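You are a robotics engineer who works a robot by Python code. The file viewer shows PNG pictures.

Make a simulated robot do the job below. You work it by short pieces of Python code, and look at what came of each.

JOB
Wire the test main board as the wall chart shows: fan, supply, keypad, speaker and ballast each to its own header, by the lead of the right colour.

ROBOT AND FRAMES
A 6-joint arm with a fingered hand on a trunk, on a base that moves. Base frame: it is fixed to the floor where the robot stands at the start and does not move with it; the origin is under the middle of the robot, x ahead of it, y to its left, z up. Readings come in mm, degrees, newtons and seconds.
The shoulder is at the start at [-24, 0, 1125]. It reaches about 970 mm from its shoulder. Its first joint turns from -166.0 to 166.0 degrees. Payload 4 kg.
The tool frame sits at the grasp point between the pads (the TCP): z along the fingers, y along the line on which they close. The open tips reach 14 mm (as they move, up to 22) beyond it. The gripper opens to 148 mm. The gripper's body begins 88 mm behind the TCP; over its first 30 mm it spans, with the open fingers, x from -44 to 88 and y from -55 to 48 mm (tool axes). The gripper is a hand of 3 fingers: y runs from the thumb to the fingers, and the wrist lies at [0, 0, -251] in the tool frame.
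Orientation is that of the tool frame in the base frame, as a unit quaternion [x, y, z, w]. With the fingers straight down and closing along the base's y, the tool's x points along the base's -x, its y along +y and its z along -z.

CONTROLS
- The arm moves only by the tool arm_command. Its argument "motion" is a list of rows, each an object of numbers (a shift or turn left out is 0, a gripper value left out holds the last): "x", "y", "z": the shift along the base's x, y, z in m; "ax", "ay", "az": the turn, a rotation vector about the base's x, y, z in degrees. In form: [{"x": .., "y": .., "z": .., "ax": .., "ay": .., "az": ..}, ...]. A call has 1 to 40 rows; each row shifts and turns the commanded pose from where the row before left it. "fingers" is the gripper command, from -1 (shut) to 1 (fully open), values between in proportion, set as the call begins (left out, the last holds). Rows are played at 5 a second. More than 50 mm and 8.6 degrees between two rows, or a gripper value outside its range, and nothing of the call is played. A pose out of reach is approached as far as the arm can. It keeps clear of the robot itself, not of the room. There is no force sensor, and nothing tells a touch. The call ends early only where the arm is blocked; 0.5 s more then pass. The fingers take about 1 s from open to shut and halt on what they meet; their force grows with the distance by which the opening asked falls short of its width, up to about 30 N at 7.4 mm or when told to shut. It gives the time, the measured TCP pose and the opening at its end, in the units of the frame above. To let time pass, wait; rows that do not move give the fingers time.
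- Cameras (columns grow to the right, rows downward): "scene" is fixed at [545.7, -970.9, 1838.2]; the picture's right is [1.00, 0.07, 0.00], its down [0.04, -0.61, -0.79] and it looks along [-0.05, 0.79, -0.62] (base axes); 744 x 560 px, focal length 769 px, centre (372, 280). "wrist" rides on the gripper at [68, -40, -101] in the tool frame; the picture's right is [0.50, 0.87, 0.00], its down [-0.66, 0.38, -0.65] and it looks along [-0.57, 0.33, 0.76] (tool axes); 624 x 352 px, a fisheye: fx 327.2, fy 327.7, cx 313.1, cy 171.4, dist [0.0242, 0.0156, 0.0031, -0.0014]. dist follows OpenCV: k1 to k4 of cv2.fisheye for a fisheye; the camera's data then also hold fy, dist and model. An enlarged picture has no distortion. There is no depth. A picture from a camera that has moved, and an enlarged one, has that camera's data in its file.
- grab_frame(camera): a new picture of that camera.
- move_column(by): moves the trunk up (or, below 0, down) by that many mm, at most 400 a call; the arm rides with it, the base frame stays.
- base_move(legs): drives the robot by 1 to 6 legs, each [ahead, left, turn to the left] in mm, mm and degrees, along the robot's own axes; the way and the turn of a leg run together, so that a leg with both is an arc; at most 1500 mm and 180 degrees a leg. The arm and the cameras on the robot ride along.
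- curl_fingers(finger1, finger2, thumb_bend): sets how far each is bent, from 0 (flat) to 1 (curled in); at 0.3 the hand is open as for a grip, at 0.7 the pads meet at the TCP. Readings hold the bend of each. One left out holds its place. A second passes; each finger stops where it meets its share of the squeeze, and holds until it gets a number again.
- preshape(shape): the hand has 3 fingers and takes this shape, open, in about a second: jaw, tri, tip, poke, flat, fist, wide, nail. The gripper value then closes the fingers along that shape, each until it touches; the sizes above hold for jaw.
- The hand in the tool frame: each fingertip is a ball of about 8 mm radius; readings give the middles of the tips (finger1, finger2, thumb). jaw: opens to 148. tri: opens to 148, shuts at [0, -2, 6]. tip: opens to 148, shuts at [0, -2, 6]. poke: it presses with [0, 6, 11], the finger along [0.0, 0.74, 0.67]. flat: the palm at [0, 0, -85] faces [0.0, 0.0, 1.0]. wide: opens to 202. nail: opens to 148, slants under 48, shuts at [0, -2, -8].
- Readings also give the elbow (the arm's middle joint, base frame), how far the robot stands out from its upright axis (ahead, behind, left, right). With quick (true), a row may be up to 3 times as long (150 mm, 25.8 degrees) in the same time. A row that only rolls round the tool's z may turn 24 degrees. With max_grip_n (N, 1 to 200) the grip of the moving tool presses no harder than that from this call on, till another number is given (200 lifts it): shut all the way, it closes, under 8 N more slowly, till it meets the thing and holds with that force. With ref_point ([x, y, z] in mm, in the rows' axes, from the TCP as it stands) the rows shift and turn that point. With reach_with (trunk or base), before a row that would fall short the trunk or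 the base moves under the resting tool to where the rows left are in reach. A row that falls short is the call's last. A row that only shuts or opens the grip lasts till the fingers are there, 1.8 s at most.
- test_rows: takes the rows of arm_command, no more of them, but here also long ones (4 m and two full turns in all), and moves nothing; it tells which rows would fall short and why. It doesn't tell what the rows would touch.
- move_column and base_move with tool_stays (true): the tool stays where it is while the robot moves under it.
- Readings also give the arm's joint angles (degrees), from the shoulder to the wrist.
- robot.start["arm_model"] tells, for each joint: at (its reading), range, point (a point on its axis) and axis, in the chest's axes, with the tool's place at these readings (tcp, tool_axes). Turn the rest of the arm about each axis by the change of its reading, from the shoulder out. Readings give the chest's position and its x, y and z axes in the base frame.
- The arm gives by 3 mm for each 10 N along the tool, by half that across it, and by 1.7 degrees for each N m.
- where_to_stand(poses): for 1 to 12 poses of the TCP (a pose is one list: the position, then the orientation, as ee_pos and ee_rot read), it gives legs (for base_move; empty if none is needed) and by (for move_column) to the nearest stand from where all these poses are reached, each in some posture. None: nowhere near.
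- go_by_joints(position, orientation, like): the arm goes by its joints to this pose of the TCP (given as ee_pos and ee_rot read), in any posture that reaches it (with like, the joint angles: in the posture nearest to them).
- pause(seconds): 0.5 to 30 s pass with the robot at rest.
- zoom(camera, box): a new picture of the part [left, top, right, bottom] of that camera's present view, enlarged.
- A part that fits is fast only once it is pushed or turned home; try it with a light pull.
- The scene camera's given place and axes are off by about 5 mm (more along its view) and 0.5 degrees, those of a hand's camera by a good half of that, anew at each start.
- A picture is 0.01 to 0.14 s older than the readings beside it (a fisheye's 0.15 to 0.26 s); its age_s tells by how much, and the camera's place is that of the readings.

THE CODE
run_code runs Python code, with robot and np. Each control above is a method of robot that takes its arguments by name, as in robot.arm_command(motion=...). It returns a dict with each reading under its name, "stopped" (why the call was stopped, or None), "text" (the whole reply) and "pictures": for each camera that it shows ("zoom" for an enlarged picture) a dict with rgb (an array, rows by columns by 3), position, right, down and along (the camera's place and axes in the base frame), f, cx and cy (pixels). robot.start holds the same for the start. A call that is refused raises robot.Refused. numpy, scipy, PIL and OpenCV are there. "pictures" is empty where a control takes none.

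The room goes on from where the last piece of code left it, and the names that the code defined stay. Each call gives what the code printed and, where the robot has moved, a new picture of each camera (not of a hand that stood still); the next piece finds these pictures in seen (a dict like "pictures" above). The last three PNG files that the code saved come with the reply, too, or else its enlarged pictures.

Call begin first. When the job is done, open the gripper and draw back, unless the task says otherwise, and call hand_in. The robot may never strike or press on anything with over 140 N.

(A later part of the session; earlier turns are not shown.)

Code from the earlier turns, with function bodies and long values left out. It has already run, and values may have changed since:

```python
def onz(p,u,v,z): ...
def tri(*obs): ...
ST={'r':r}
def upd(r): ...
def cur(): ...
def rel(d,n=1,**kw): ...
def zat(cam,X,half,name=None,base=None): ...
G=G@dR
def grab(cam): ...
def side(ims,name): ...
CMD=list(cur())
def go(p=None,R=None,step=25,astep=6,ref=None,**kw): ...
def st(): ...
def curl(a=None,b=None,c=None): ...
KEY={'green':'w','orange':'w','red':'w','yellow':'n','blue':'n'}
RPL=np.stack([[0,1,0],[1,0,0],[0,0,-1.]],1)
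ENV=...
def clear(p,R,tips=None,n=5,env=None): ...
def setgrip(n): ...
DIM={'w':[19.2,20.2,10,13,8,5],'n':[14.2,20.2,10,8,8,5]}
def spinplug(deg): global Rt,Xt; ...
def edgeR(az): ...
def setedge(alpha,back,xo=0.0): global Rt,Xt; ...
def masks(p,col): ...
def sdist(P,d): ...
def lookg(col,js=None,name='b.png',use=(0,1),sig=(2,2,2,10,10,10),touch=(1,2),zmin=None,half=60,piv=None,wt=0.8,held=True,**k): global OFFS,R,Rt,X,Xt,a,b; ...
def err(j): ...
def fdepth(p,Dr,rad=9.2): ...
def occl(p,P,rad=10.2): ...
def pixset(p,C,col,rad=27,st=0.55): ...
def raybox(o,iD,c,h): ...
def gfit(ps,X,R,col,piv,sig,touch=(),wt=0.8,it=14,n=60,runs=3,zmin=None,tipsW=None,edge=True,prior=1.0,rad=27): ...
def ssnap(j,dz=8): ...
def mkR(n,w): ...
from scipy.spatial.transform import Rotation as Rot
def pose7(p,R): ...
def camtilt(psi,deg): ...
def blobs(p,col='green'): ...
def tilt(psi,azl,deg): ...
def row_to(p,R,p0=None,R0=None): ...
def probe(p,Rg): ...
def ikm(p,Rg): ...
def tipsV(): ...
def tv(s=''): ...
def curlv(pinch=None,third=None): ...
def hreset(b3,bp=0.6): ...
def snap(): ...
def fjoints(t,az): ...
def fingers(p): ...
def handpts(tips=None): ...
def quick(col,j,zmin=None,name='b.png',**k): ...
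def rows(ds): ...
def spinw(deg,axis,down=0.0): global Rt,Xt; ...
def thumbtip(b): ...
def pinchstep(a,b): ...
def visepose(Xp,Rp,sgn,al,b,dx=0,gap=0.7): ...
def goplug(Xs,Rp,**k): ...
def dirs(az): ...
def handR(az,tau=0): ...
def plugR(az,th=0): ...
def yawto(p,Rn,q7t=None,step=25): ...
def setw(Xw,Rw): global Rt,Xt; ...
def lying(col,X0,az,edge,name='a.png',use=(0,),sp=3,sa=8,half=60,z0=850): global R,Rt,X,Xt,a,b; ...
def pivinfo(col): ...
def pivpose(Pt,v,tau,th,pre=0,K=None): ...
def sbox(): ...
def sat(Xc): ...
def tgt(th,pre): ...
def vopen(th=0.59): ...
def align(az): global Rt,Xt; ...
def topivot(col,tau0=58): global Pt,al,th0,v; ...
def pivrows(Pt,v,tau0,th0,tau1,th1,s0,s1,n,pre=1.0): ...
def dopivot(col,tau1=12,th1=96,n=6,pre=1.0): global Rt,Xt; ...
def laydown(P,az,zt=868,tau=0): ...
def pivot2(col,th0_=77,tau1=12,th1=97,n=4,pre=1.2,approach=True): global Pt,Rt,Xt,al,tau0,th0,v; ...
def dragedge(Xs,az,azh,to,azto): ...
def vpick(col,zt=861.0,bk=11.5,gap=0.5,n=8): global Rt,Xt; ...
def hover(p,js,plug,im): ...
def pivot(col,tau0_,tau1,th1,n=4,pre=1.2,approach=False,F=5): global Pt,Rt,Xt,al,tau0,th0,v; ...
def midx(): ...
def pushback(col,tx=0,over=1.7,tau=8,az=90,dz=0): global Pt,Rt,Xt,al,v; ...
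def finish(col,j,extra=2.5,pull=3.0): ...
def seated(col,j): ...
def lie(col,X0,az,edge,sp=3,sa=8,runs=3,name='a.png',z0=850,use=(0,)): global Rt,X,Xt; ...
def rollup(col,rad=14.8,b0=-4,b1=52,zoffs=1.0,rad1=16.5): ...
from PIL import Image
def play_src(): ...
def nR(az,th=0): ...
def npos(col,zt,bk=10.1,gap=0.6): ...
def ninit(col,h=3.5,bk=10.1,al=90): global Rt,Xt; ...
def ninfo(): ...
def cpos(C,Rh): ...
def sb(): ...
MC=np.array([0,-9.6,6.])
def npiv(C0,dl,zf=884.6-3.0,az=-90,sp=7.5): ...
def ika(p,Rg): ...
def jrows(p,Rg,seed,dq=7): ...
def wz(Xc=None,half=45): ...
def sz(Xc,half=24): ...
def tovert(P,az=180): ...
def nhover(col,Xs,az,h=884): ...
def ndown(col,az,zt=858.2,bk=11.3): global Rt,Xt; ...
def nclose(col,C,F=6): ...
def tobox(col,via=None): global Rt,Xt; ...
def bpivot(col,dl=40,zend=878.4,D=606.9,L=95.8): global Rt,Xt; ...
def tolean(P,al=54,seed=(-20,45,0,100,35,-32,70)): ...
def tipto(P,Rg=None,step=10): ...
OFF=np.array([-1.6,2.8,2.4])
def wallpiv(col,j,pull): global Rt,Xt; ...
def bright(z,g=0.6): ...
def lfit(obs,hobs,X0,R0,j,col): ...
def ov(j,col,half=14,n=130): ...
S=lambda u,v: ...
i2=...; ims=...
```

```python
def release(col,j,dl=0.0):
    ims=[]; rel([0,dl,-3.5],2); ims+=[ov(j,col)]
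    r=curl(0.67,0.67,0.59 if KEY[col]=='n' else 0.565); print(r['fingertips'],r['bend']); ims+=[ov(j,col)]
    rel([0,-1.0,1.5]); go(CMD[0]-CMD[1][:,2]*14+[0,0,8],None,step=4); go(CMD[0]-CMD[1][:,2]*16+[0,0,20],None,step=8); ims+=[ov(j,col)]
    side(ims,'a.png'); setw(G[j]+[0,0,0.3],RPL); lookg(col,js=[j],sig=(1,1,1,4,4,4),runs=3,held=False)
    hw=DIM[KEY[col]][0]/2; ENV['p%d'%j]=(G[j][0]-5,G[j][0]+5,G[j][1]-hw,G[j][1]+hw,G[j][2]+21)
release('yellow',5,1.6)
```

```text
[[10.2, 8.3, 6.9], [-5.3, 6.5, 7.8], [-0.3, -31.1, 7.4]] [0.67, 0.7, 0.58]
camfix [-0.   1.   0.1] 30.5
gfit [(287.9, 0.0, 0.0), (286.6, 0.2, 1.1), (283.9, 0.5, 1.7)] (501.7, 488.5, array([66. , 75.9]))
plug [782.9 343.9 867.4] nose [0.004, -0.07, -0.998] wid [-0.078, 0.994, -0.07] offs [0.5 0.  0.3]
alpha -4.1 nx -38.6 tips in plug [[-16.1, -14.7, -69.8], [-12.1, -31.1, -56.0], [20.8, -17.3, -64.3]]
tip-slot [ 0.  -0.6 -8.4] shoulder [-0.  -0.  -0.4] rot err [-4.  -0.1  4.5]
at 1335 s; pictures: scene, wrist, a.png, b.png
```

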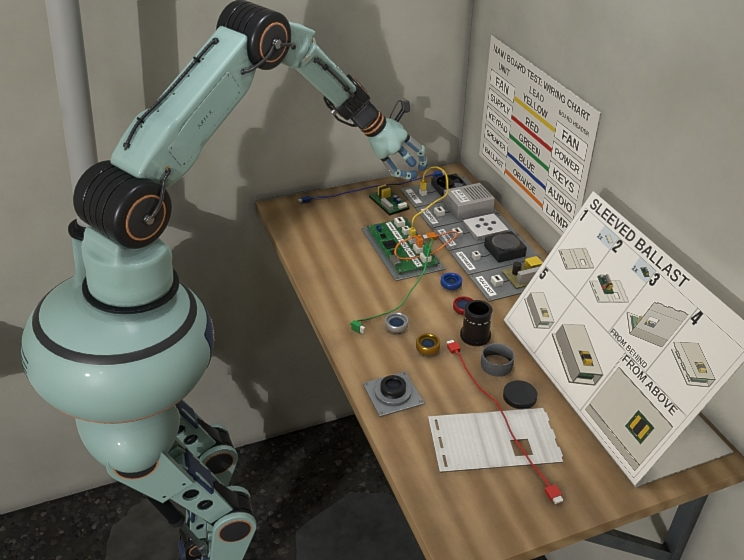

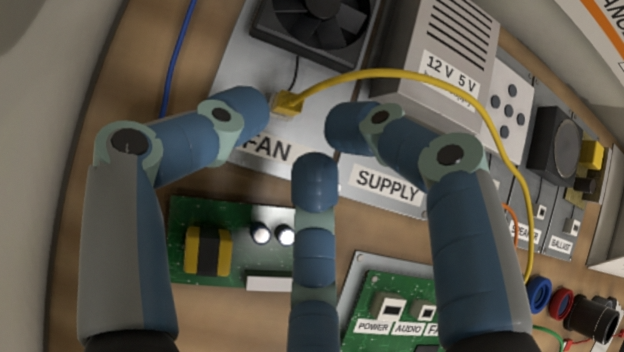

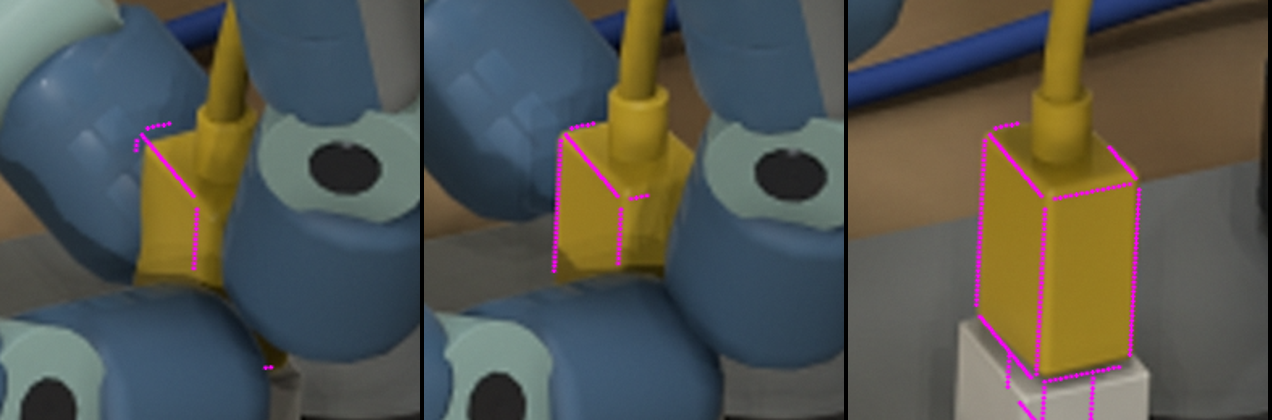

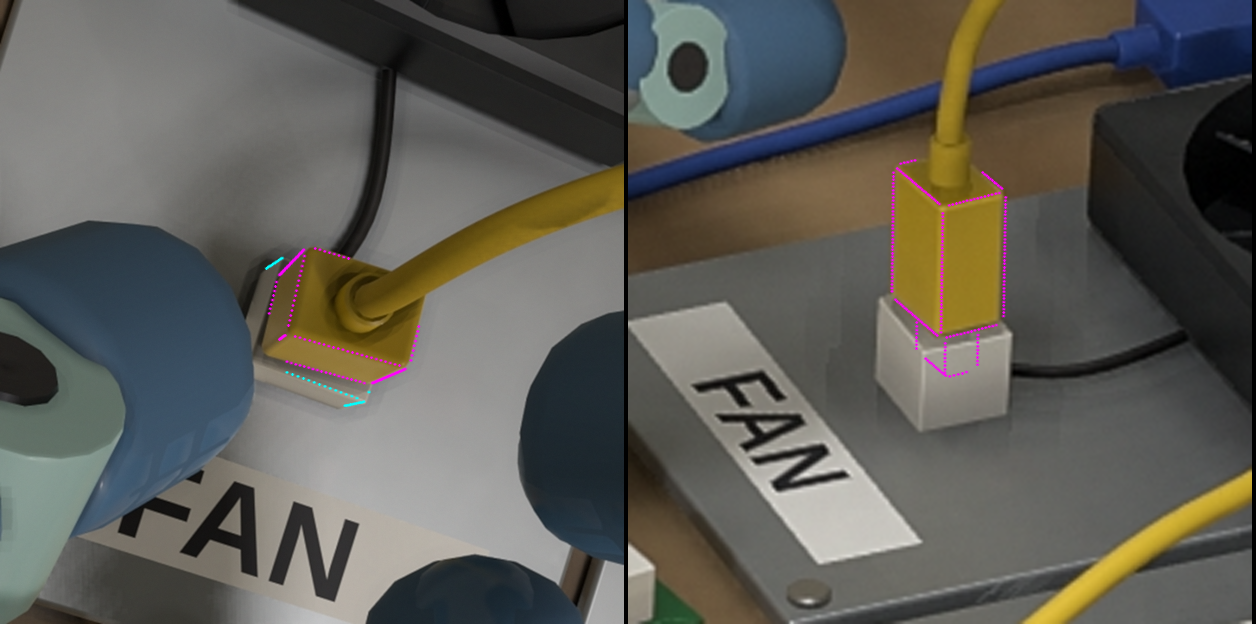

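```python
go(CMD[0]+[-30,-20,55],None,step=15)
Rg=handR(180,45); go([730,200,1000],Rg,ref=MC,step=20)
Pc=np.array([730,170,885.])
zs=zat('scene',Pc,55); zw=grab('wrist')
Image.fromarray(zs['rgb']).save('a.png'); Image.fromarray(zw['rgb']).resize((1248,704),Image.BICUBIC).save('b.png'); st()
```

```text
t 1338.4 p [ 725.   193.8 1008.3] -cmd [-0.7  3.4  4.1] [0.  0.  0.3] q [-17.8, 28.1, 0.0, 109.9, 60.7, -15.2, 41.1] tips [[11.5, 6.7, 5.9], [-10.3, 6.5, 6.2], [-0.3, -28.8, 6.0]] [0.67, 0.67, 0.59]
at 1338 s; pictures: scene, wrist, a.png, b.png
```

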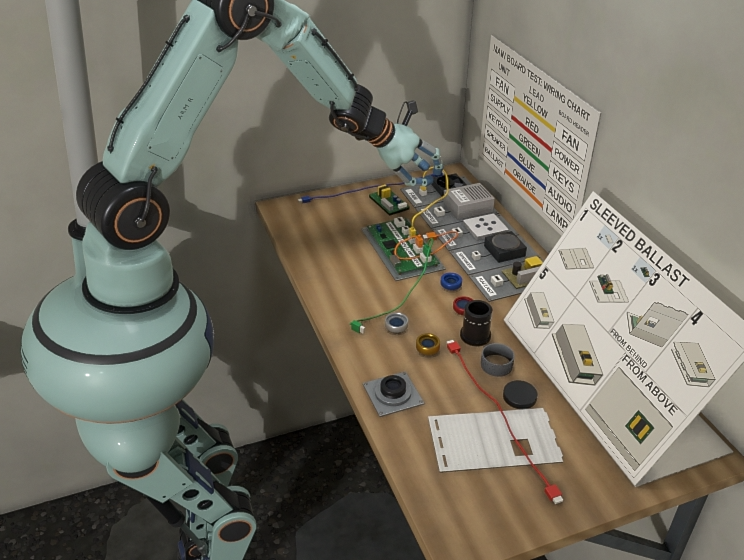

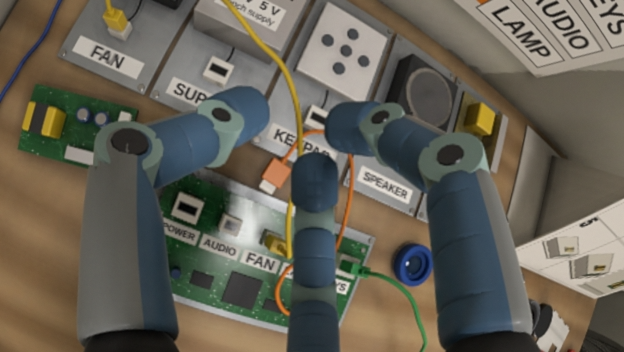

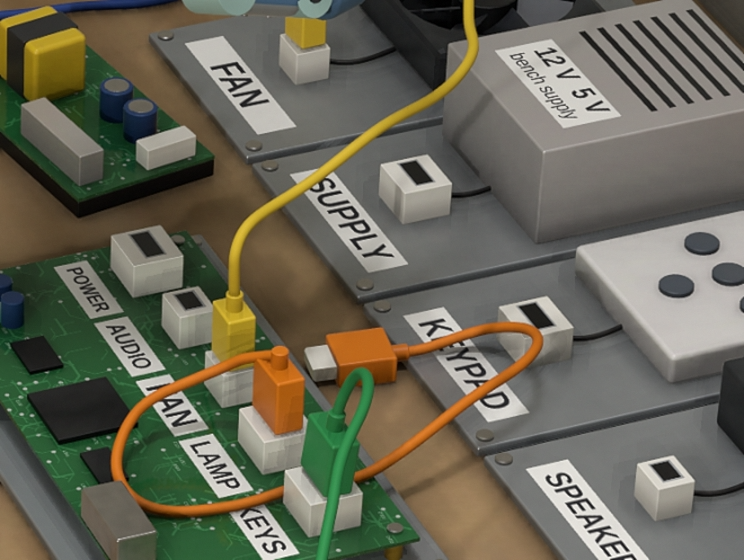

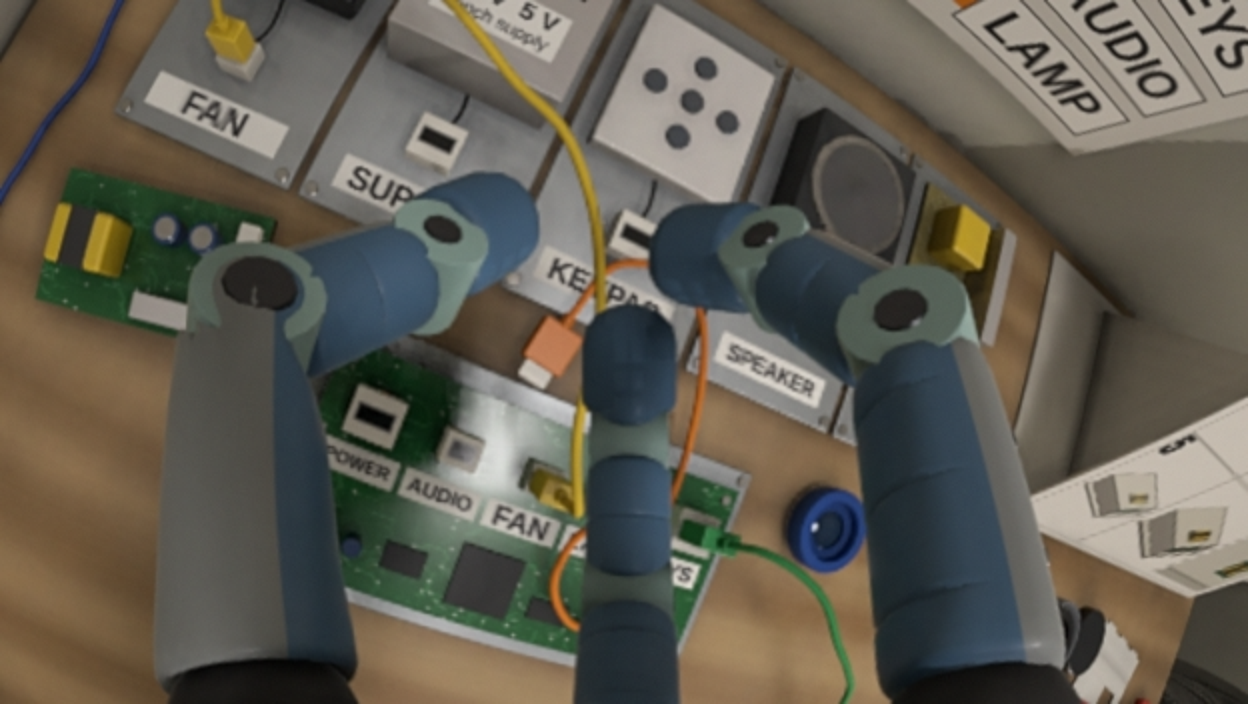

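```python
def tricord(pa,A_,pb,B_):
    B_=np.array(B_,float); Bs=np.vstack([np.linspace(B_[i],B_[i+1],25) for i in range(len(B_)-1)])
    for a_ in A_:
        o=[tri((pa,*a_),(pb,*b_)) for b_ in Bs]; k=int(np.argmin([x[1].sum() for x in o])); print(a_,o[k][0].round(),o[k][1].round(1))
tricord(zs,[(235,270),(243,230),(275,203),(320,175),(380,130),(440,92),(470,50),(468,5)],zw,np.array([(578,515),(578,420),(602,300),(596,220),(575,150),(520,85),(450,5)])/2)
print(onz(zs,335,362,857),onz(zs,395,355,857))
```

```text
(235, 270) [672. 154. 913.] [0.2 0.2]
(243, 230) [677. 160. 923.] [0.1 0.1]
(275, 203) [690. 166. 926.] [0. 0.]
(320, 175) [709. 173. 929.] [0.1 0.1]
(380, 130) [733. 180. 937.] [0. 0.]
(440, 92) [761. 194. 937.] [0. 0.]
(470, 50) [784. 219. 934.] [0. 0.]
(468, 5) [796. 245. 934.] [0. 0.]
[716.1 168.  857. ] [736.5 164.7 857. ]
at 1338 s; pictures: none, as the robot has not moved
```

```python
tw_=[[7.6,4.7,6],[-7.6,4.7,6],[0,-35,6]]; MW=np.array([0,-14,6.])
for az_ in (171,178,184,190):
    Rg=handR(az_,0); p=np.array([727.5,166,860.5])-Rg@MW; print(az_,ika(p,Rg),clear(p,Rg,tips=tw_,n=4))
for L_ in (100,120,140):
    Rg=handR(184,0); p=np.array([738,L_,884])-Rg@MW; print(L_,clear(p,Rg,tips=tw_,n=3))
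tovert([725,90,1010],184); setgrip(6); curl(0.66,0.66,0.55); r=curl(0.70,0.70,0.55); st()
```

```text
171 [[-9.0, 55.0, 0.0, 68.0, -1.0, 52.0, 109.0]] [('f2.1', 'pcb', 0.1), ('f2.0', 'pcb', 0.3), ('f2.2', 'p3', 0.9), ('f1.0', 'table', 2.0)]
178 [[-9.0, 55.0, 0.0, 67.0, -1.0, 52.0, 102.0]] [('f2.1', 'pcb', 0.9), ('f2.2', 'p3', 1.1), ('f1.0', 'table', 2.0), ('f2.0', 'table', 2.0)]
184 [[-9.0, 55.0, 0.0, 67.0, -1.0, 52.0, 96.0]] [('f1.0', 'plates', 0.9), ('f1.0', 'table', 2.0), ('f2.0', 'table', 2.0), ('f3.0', 'table', 2.0)]
190 [[-9.0, 55.0, 0.0, 66.0, -1.0, 53.0, 90.0]] [('f1.0', 'plates', -0.1), ('f1.0', 'table', 2.0), ('f2.0', 'table', 2.0), ('f3.0', 'table', 2.0)]
100 [('f1.1', 'sspeaker', 21.5), ('f1.0', 'sspeaker', 22.5), ('f1.0', 'plates', 22.5)]
120 [('f1.0', 'plates', 22.5), ('f3.0', 'plates', 23.0), ('f2.1', 'p4', 23.8)]
140 [('f1.0', 'plates', 22.5), ('f3.0', 'plates', 23.0), ('f2.1', 'p3', 23.9)]
[-18.  28.   0. 110.  60. -15.  42.] [-3. 42.  0. 67. -0. 66. 89.] 15 path [[737.0, 204.0, 1006.0], [755.0, 230.0, 1008.0], [758.0, 227.0, 1006.0], [751.0, 193.0, 1003.0], [737.0, 132.0, 1006.0]]
None
t 1344.4 p [ 722.4   81.  1018.5] -cmd [-3.3  0.6  2.5] [ 0.1 -0.   0.5] q [-3.2, 41.1, 0.0, 67.4, -0.2, 65.7, 88.4] tips [[7.4, 4.5, 5.8], [-8.1, 4.3, 5.7], [-0.1, -36.1, 6.1]] [0.69, 0.7, 0.55]
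at 1344 s; pictures: scene, wrist
```

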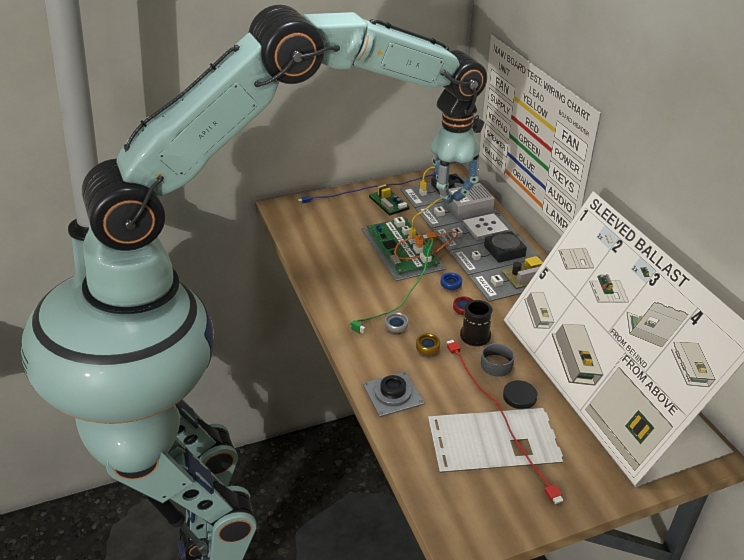

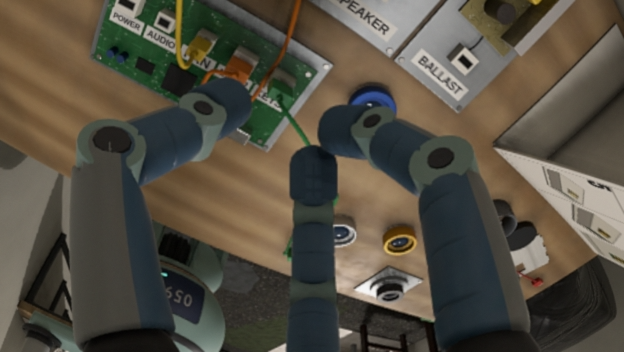

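```python
Rg=handR(180,0)
go(np.array([738,100,930])-OFF,Rg,ref=MW,step=20); go(np.array([738,100,886])-OFF,Rg,ref=MW,step=10)
go(np.array([736,140,885])-OFF,Rg,ref=MW,step=8); i2=[sz([735,170,905],55)]
go(np.array([728,168,882])-OFF,Rg,ref=MW,step=6); i2+=[sz([735,170,905],55)]; side(i2,'b.png')
X,az=lie('orange',np.array([716,168,855.]),171,False); st()
```

```text
gfit [(0.6, 0.0, 0.0), (-4.8, 3.1, 15.6), (-5.0, 4.4, 16.1)] (-20.3, -18.7, array([6.2]))
plug [708.7 135.8 855.1] nose [-0.945, -0.326, -0.015] wid [-0.327, 0.945, 0.013] offs [0. 0. 0.]
alpha -87.6 nx -71.2 tips in plug [[5.5, -26.8, -29.0], [9.7, -27.3, -14.4], [45.4, -26.1, -34.9]]
az -160.9 X [708.6 135.7 854.9] in tool [-18.5  17.7  33.6] tool-cmd [-2.7  2.4  2.8]
t 1350.3 p [726.4 154.3 888.4] -cmd [-3.2  3.1  2.8] [-0.1 -0.1  0.3] q [-9.6, 53.0, 0.0, 67.2, -1.4, 53.9, 99.7] tips [[7.1, 3.6, 6.0], [-8.1, 4.3, 5.7], [-0.1, -36.1, 6.1]] [0.69, 0.7, 0.55]
at 1350 s; pictures: scene, wrist, b.png, a.png
```

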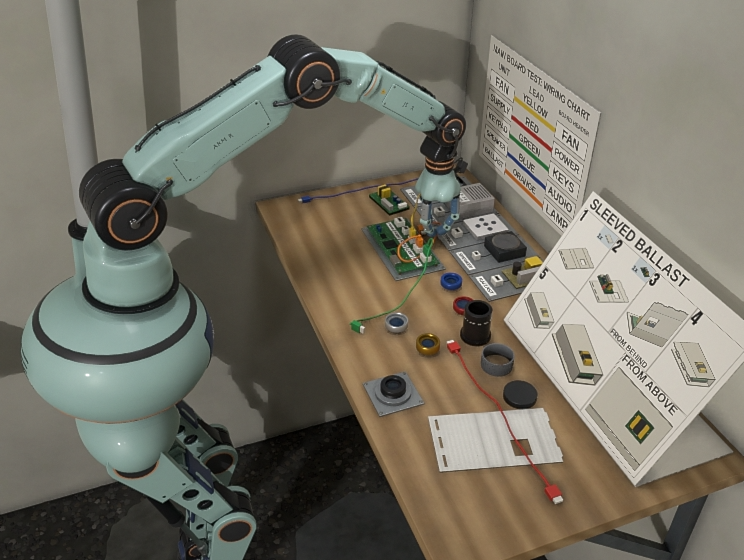

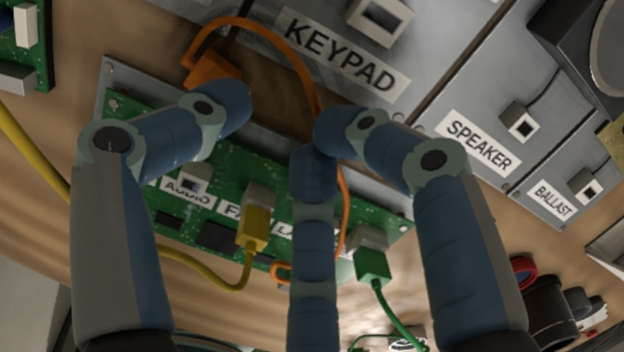

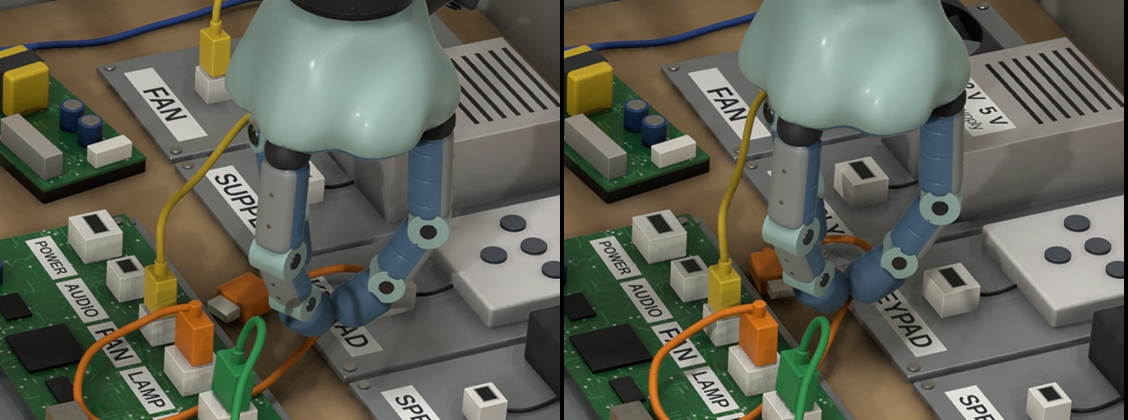

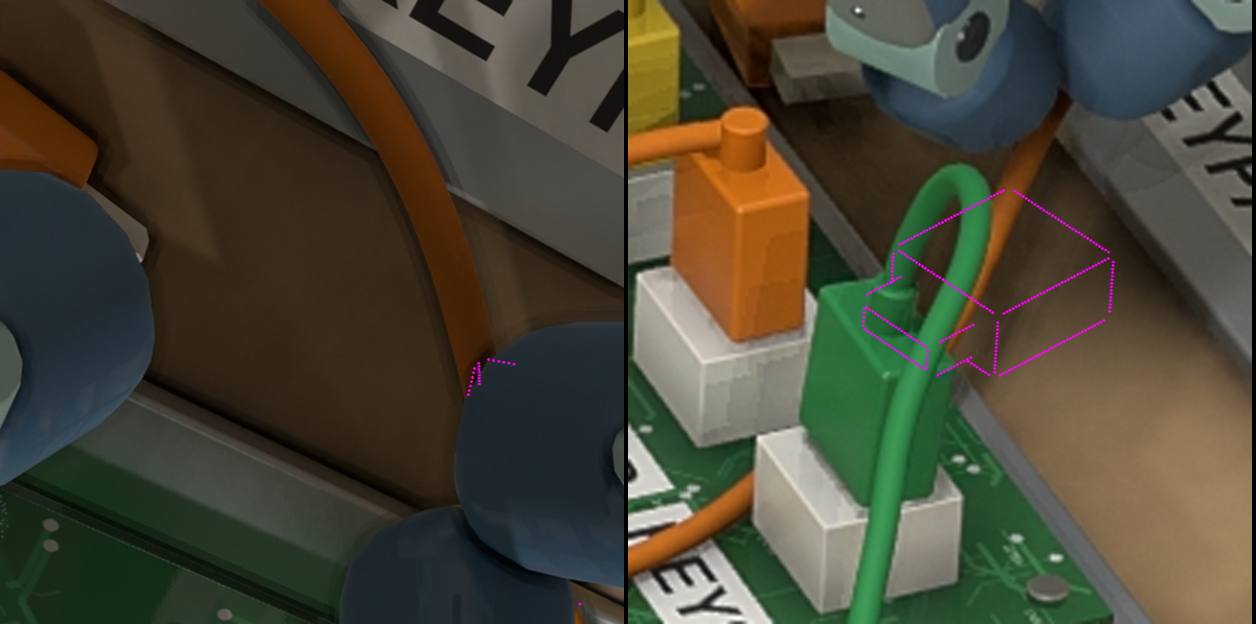

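```python
rel([8,8,18],3)
Pc=np.array([728,180,858.])
zs=zat('scene',Pc,30); zw=grab('wrist')
Image.fromarray(zs['rgb']).save('a.png'); Image.fromarray(bright(zw,0.7)).resize((1248,704),Image.BICUBIC).save('b.png'); st()
```

```text
t 1351.4 p [736.1 160.7 907.4] -cmd [-1.5  1.5  3.8] [-0.1 -0.1  0.3] q [-10.2, 53.0, 0.0, 63.8, -1.3, 57.4, 100.2] tips [[7.1, 3.6, 6.0], [-8.1, 4.3, 5.7], [-0.1, -36.1, 6.1]] [0.69, 0.7, 0.55]
at 1351 s; pictures: scene, wrist, a.png, b.png
```

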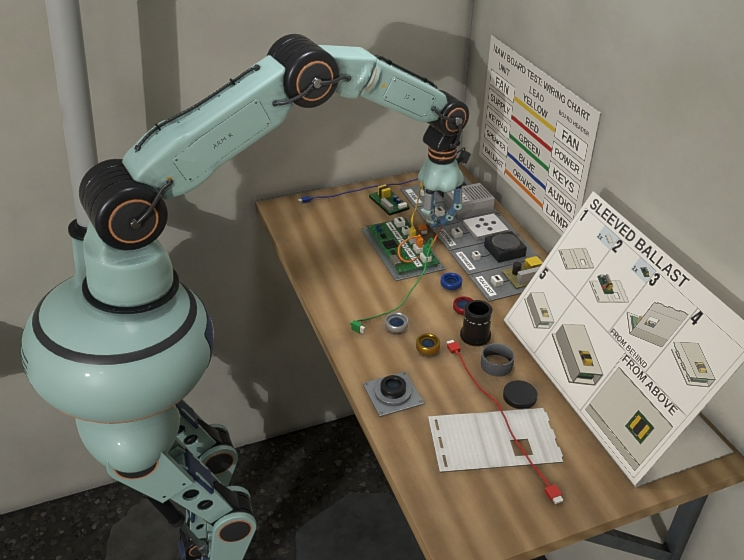

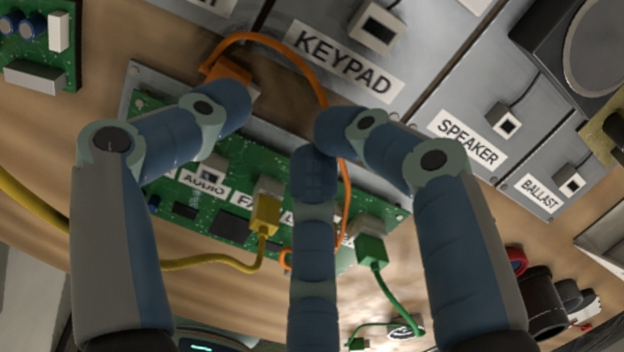

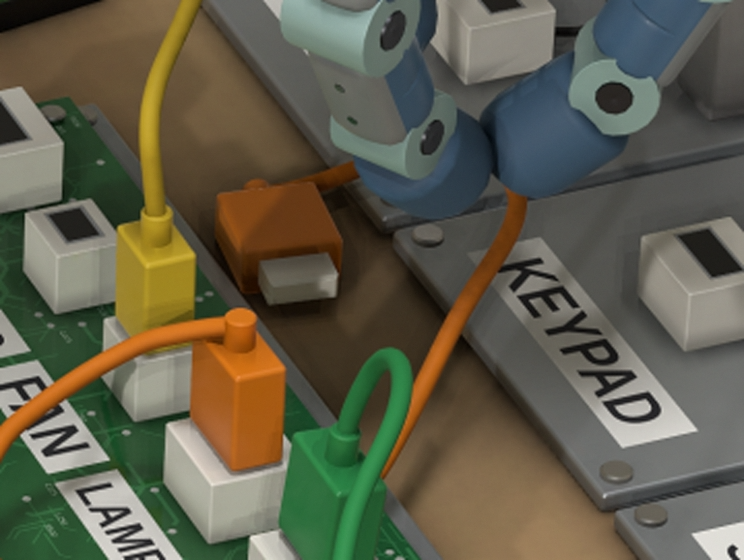

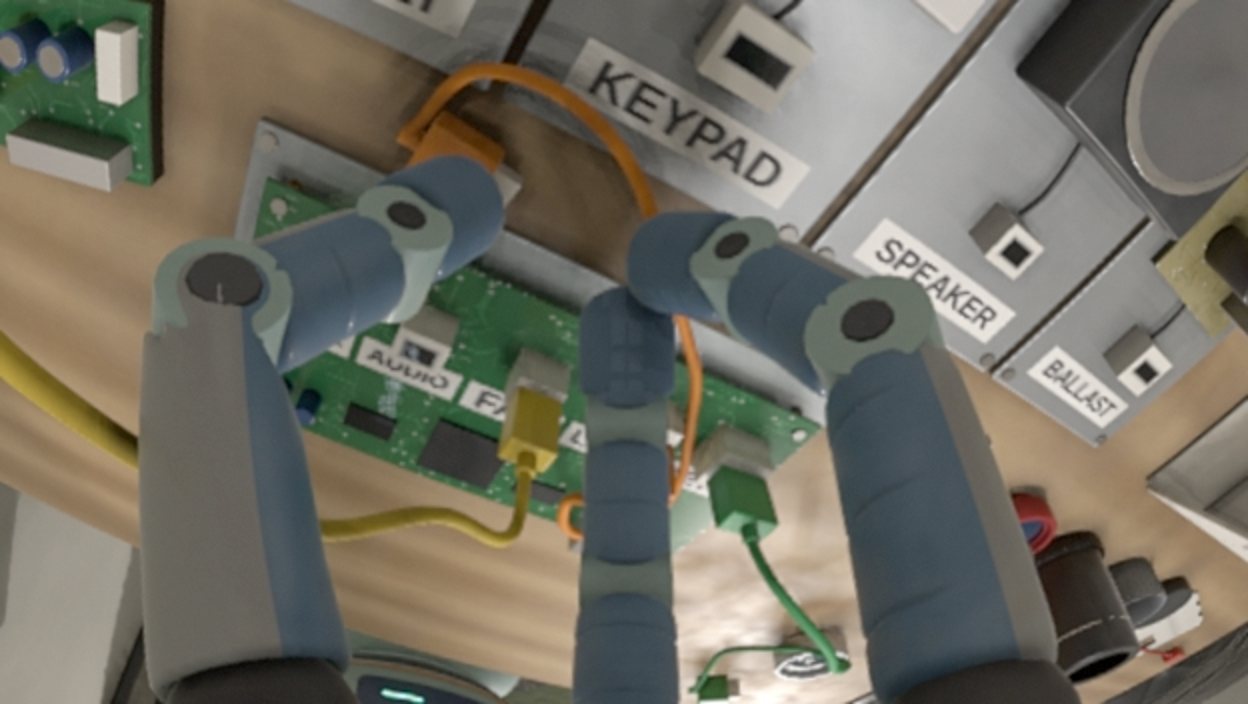

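```python
tricord(zs,[(516,205),(505,250),(470,295),(440,345),(415,410),(393,465)],zw,np.array([(490,72),(550,88),(600,125),(635,175),(652,215),(682,320),(695,370),(690,440),(678,490)])/2)
tricord(zs,[(300,188),(345,175)],zw,np.array([(405,135),(430,108),(460,80),(490,72),(550,88)])/2)
```

```text
(516, 205) [749. 168. 878.] [0.4 0.4]
(505, 250) [746. 166. 871.] [0.7 0.7]
(470, 295) [746. 177. 853.] [0. 0.]
(440, 345) [722. 140. 872.] [0. 0.]
(415, 410) [715. 134. 864.] [0. 0.]
(393, 465) [708. 129. 857.] [0. 0.]
(300, 188) [730. 217. 856.] [0.1 0.1]
(345, 175) [738. 214. 859.] [0.1 0.1]
at 1351 s; pictures: none, as the robot has not moved
```

```python
zw1=zw
go(np.array([745,125,915])-OFF,handR(225,0),ref=MW,step=10)
zs=zat('scene',Pc,30); zw=grab('wrist')
Image.fromarray(zs['rgb']).save('a.png'); Image.fromarray(bright(zw,0.7)).resize((1248,704),Image.BICUBIC).save('b.png'); st()
```

```text
t 1353.5 p [755.5 115.5 922.5] -cmd [-1.   3.2  3.9] [0.1 0.  0.3] q [-5.8, 54.1, 0.0, 58.7, -0.6, 61.4, 50.4] tips [[7.1, 3.6, 6.0], [-8.1, 4.3, 5.7], [-0.1, -36.1, 6.1]] [0.69, 0.7, 0.55]
at 1354 s; pictures: scene, wrist, a.png, b.png
```

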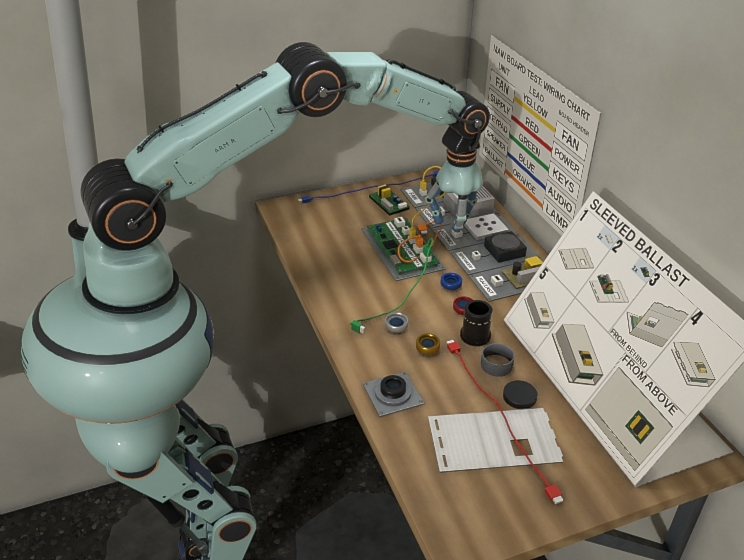

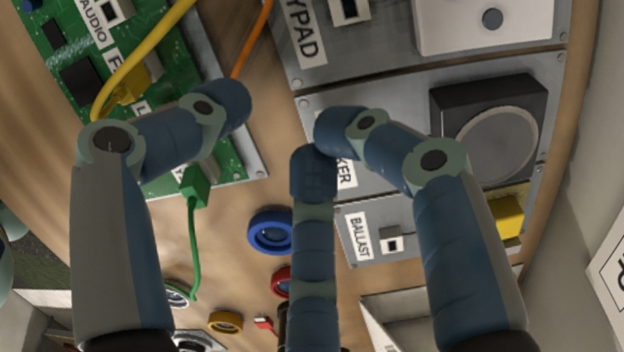

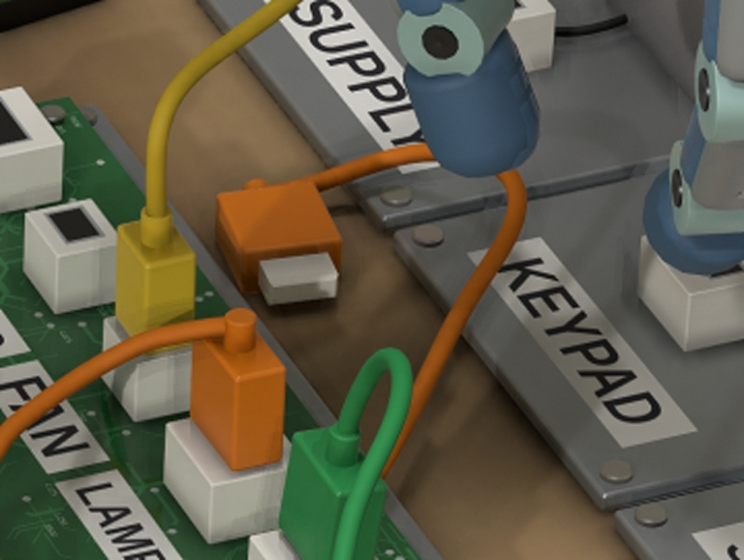

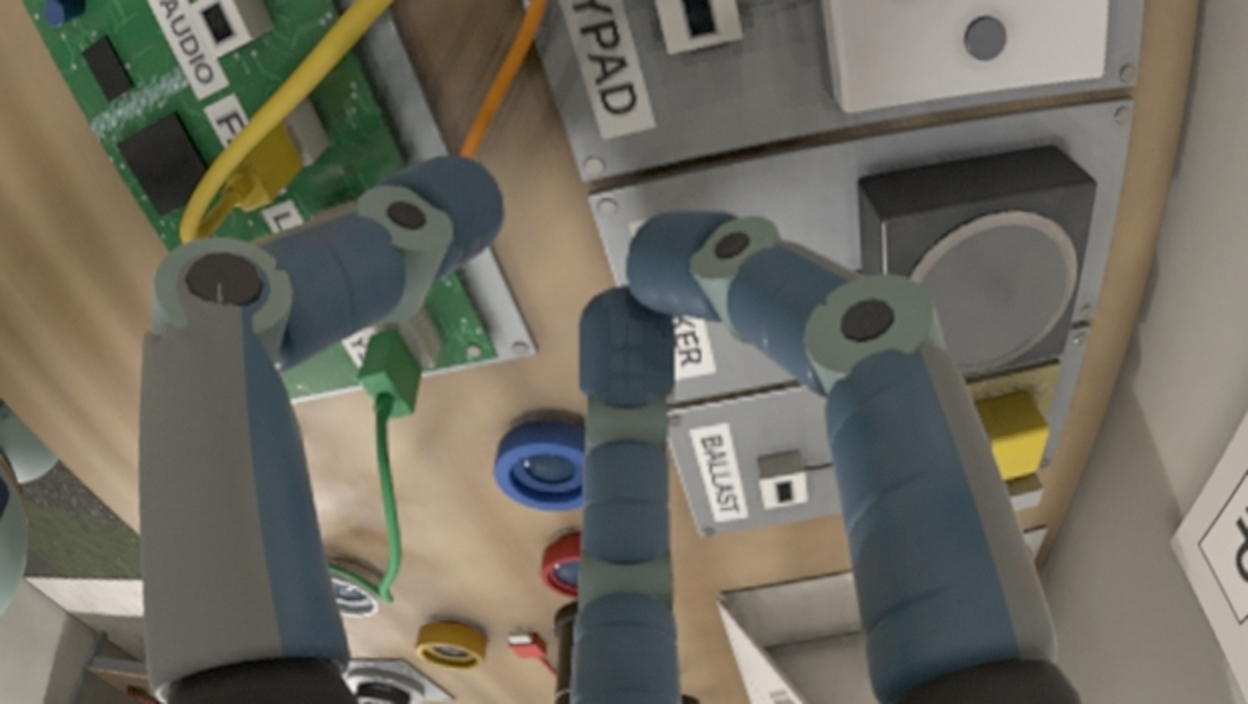

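```python
B2=np.array([(540,5),(520,50),(495,100),(470,150)])/2
tricord(zs,[(505,250),(470,295),(440,345),(415,410)],zw,B2)
tricord(zw,[tuple(b) for b in B2],zw1,np.array([(490,72),(550,88),(600,125),(635,175),(652,215),(670,270),(682,320),(695,370),(690,440),(678,490)])/2)
tricord(zs,[(400,155),(440,150),(500,172),(518,205),(505,250)],zw1,np.array([(430,108),(460,80),(490,72),(550,88),(600,125),(635,175),(652,215)])/2)
```

```text
(505, 250) [747. 166. 870.] [0. 0.]
(470, 295) [732. 150. 874.] [0. 0.]
(440, 345) [722. 140. 872.] [0. 0.]
(415, 410) [715. 134. 863.] [0.5 0.5]
(np.float64(270.0), np.float64(2.5)) [749. 168. 880.] [0. 0.]
(np.float64(260.0), np.float64(25.0)) [741. 159. 876.] [0. 0.]
(np.float64(247.5), np.float64(50.0)) [729. 147. 871.] [0. 0.]
(np.float64(235.0), np.float64(75.0)) [719. 137. 872.] [0. 0.]
(400, 155) [746. 209. 864.] [0. 0.]
(440, 150) [751. 203. 868.] [0.1 0.1]
(500, 172) [754. 184. 874.] [0. 0.]
(518, 205) [749. 168. 878.] [0.6 0.6]
(505, 250) [746. 166. 871.] [0.7 0.7]
at 1354 s; pictures: none, as the robot has not moved
```

```python
Rg=handR(226,0); mcord=np.array([0,-10,6.]); OFFv=np.array([-2,2.6,3.2])
go(np.array([745,125,891])-OFFv,Rg,ref=mcord,step=10); go(np.array([735,153,890])-OFFv,Rg,ref=mcord,step=8); ims=[wz(np.array([735,153,874.]),70)]
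go(np.array([735,153,873])-OFFv,Rg,ref=mcord,step=5); ims+=[wz(np.array([735,153,874.]),70),sz([735,153,880],30)]
side(ims,'a.png'); st()
```

```text
t 1357.0 p [742.8 145.1 878.5] -cmd [-1.4  1.6  2.7] [0.2 0.  0.2] q [-8.5, 56.3, 0.0, 62.1, -0.9, 55.9, 52.3] tips [[7.1, 3.6, 6.0], [-8.1, 4.3, 5.7], [-0.1, -36.1, 6.1]] [0.69, 0.7, 0.55]
at 1357 s; pictures: scene, wrist, a.png
```

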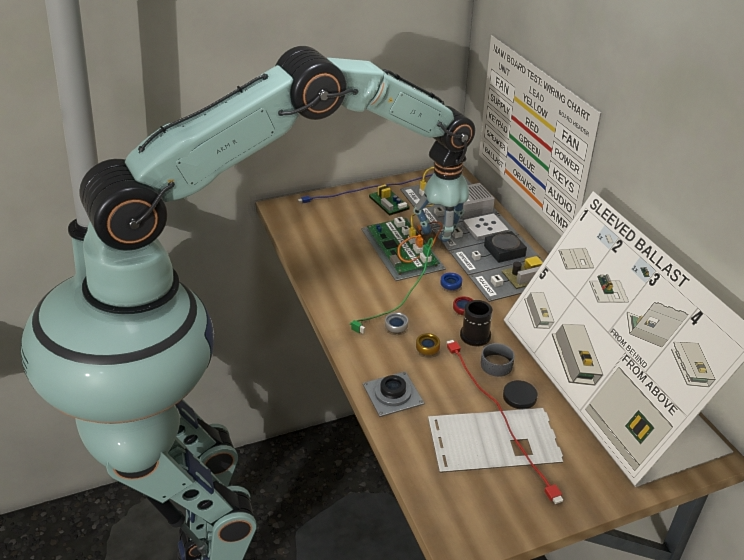

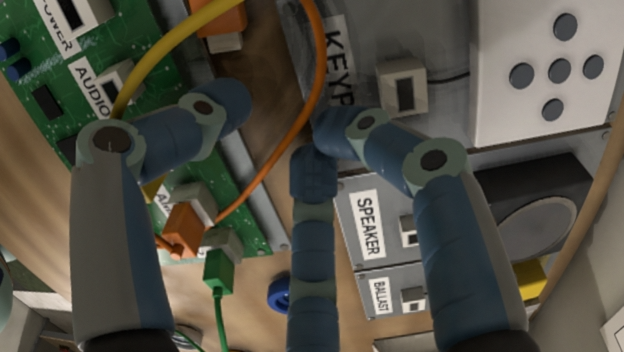

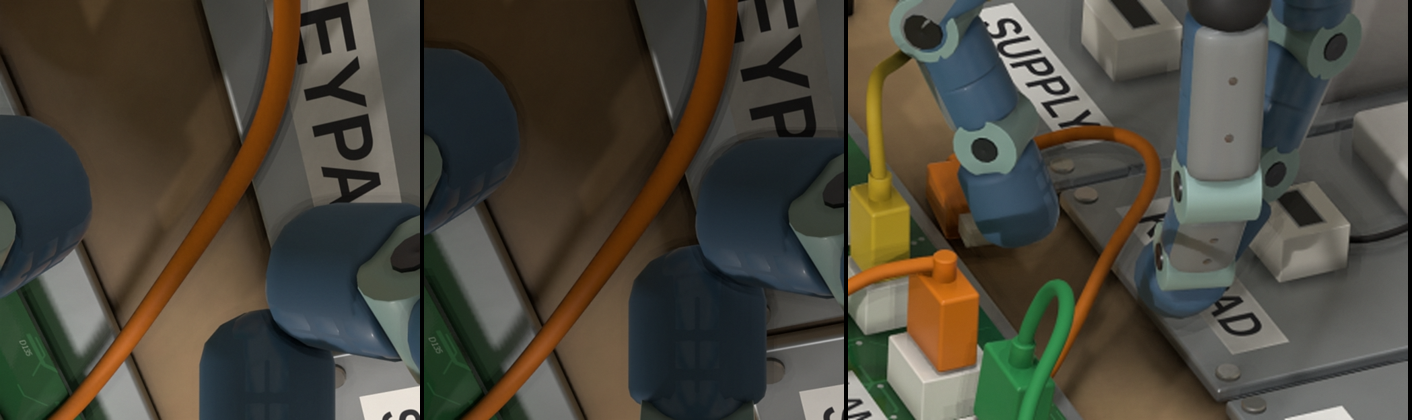

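```python
rel(-CMD[1][:,1]*4+[0,0,-1.5]); setgrip(6); r=curl(0.70,0.70,0.76); print(r['fingertips'],r['bend'])
if r['bend'][2]<0.67: r=curl(None,None,0.76); print(r['fingertips'],r['bend'])
ims=[wz(np.array([735,153,874.]),70)]
rel([0,-8,25],4); ims+=[wz(np.array([735,145,898.]),70),sz([735,153,890],36)]; side(ims,'a.png'); st()
```

```text
[[7.1, 3.6, 6.0], [-8.1, 4.3, 5.7], [-0.4, -23.5, 8.1]] [0.69, 0.7, 0.63]
[[6.7, 6.2, 5.4], [-7.2, 6.4, 5.5], [0.3, -5.9, 4.7]] [0.69, 0.69, 0.7]
t 1362.4 p [738.9 141.3 903.1] -cmd [-2.4  3.   3.8] [0.1 0.  0.2] q [-8.2, 53.4, 0.0, 63.7, -0.9, 57.0, 52.0] tips [[6.7, 6.2, 5.4], [-7.2, 6.4, 5.5], [0.1, -5.1, 3.8]] [0.69, 0.69, 0.7]
at 1362 s; pictures: scene, wrist, a.png
```

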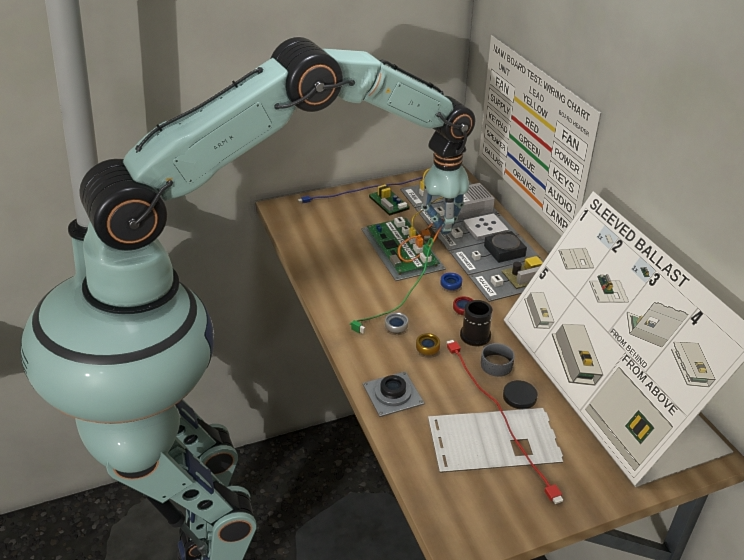

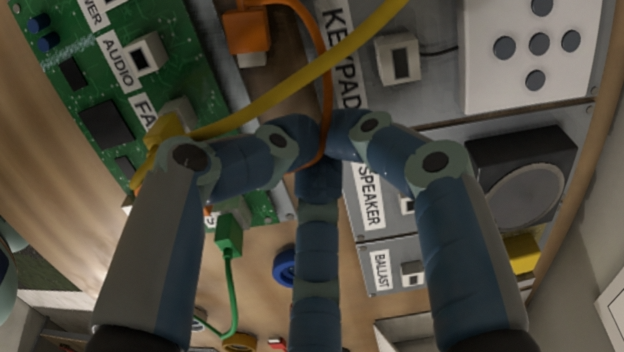

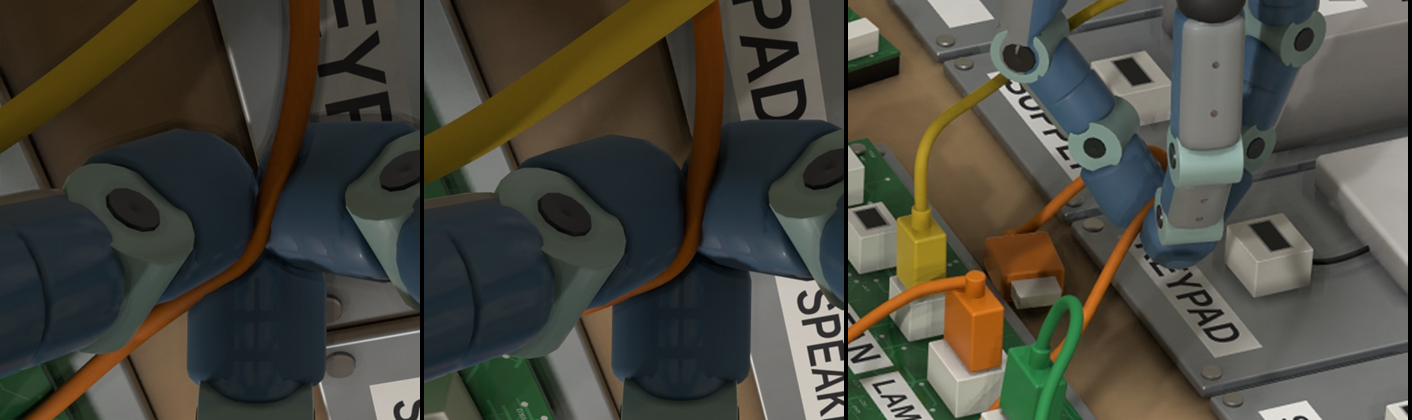

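```python
go([730,105,935],CMD[1],ref=mcord,step=8); i2=[sz([720,130,900],50)]
go([728,100,1000],CMD[1],ref=mcord,step=10); i2+=[sz([720,110,930],50)]
go([715,100,1045],CMD[1],ref=mcord,step=10); i2+=[sz([700,100,950],50)]
side(i2,'a.png'); st()
```

```text
t 1368.1 p [ 720.1   94.2 1054.9] -cmd [-2.1  1.2  3.9] [0.1 0.  0.2] q [-4.4, 39.1, 0.0, 65.1, -0.4, 69.9, 47.9] tips [[7.2, 7.6, 5.8], [-7.0, 7.4, 5.5], [0.1, -4.5, 4.5]] [0.69, 0.69, 0.71]
at 1368 s; pictures: scene, wrist, a.png
```

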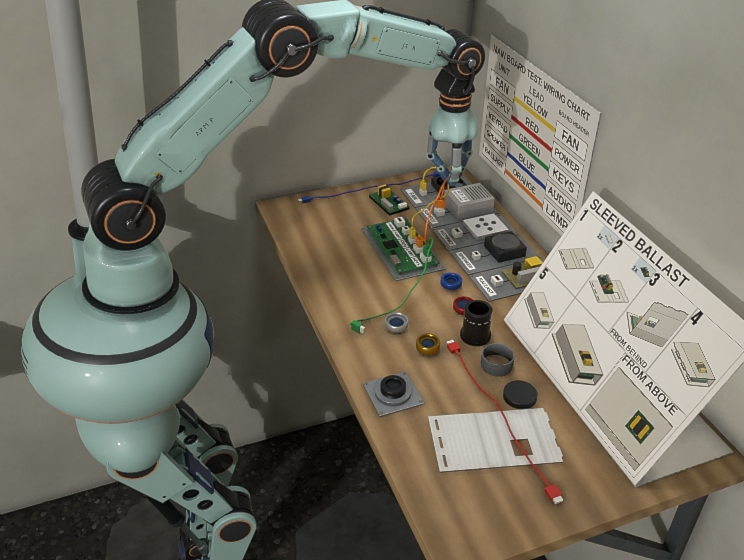

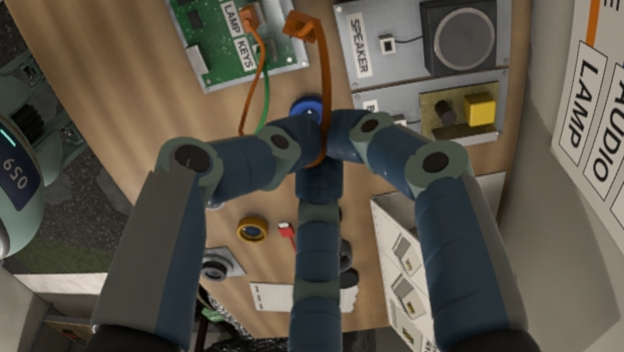

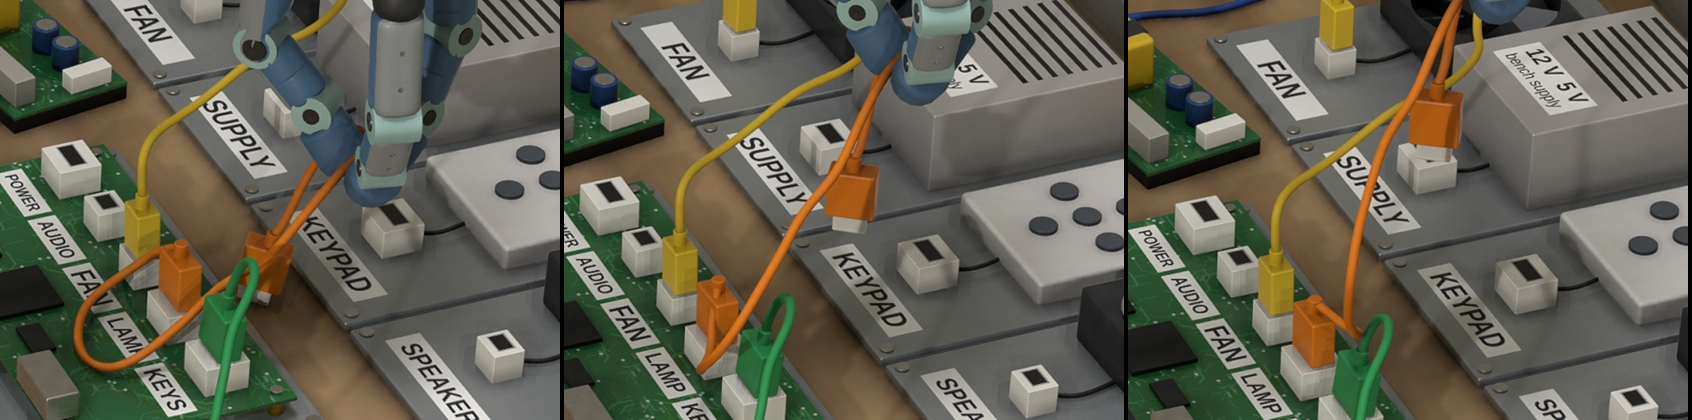

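```python
go([620,100,1045],CMD[1],ref=mcord,step=12); go([515,85,1010],CMD[1],ref=mcord,step=12); upd(robot.pause(seconds=1.0))
i2=[sz([520,90,920],60)]
go([515,85,965],CMD[1],ref=mcord,step=8); i2+=[sz([520,90,900],60)]
side(i2,'a.png'); st()
```

```text
t 1376.0 p [519.3  80.4 973. ] -cmd [-2.9  2.3  2. ] [0.2 0.  0.2] q [-4.2, 18.4, 0.0, 118.6, -0.6, 37.2, 48.0] tips [[7.2, 7.6, 5.8], [-7.0, 7.4, 5.5], [-0.4, -3.4, 3.1]] [0.69, 0.69, 0.72]
at 1376 s; pictures: scene, wrist, a.png
```

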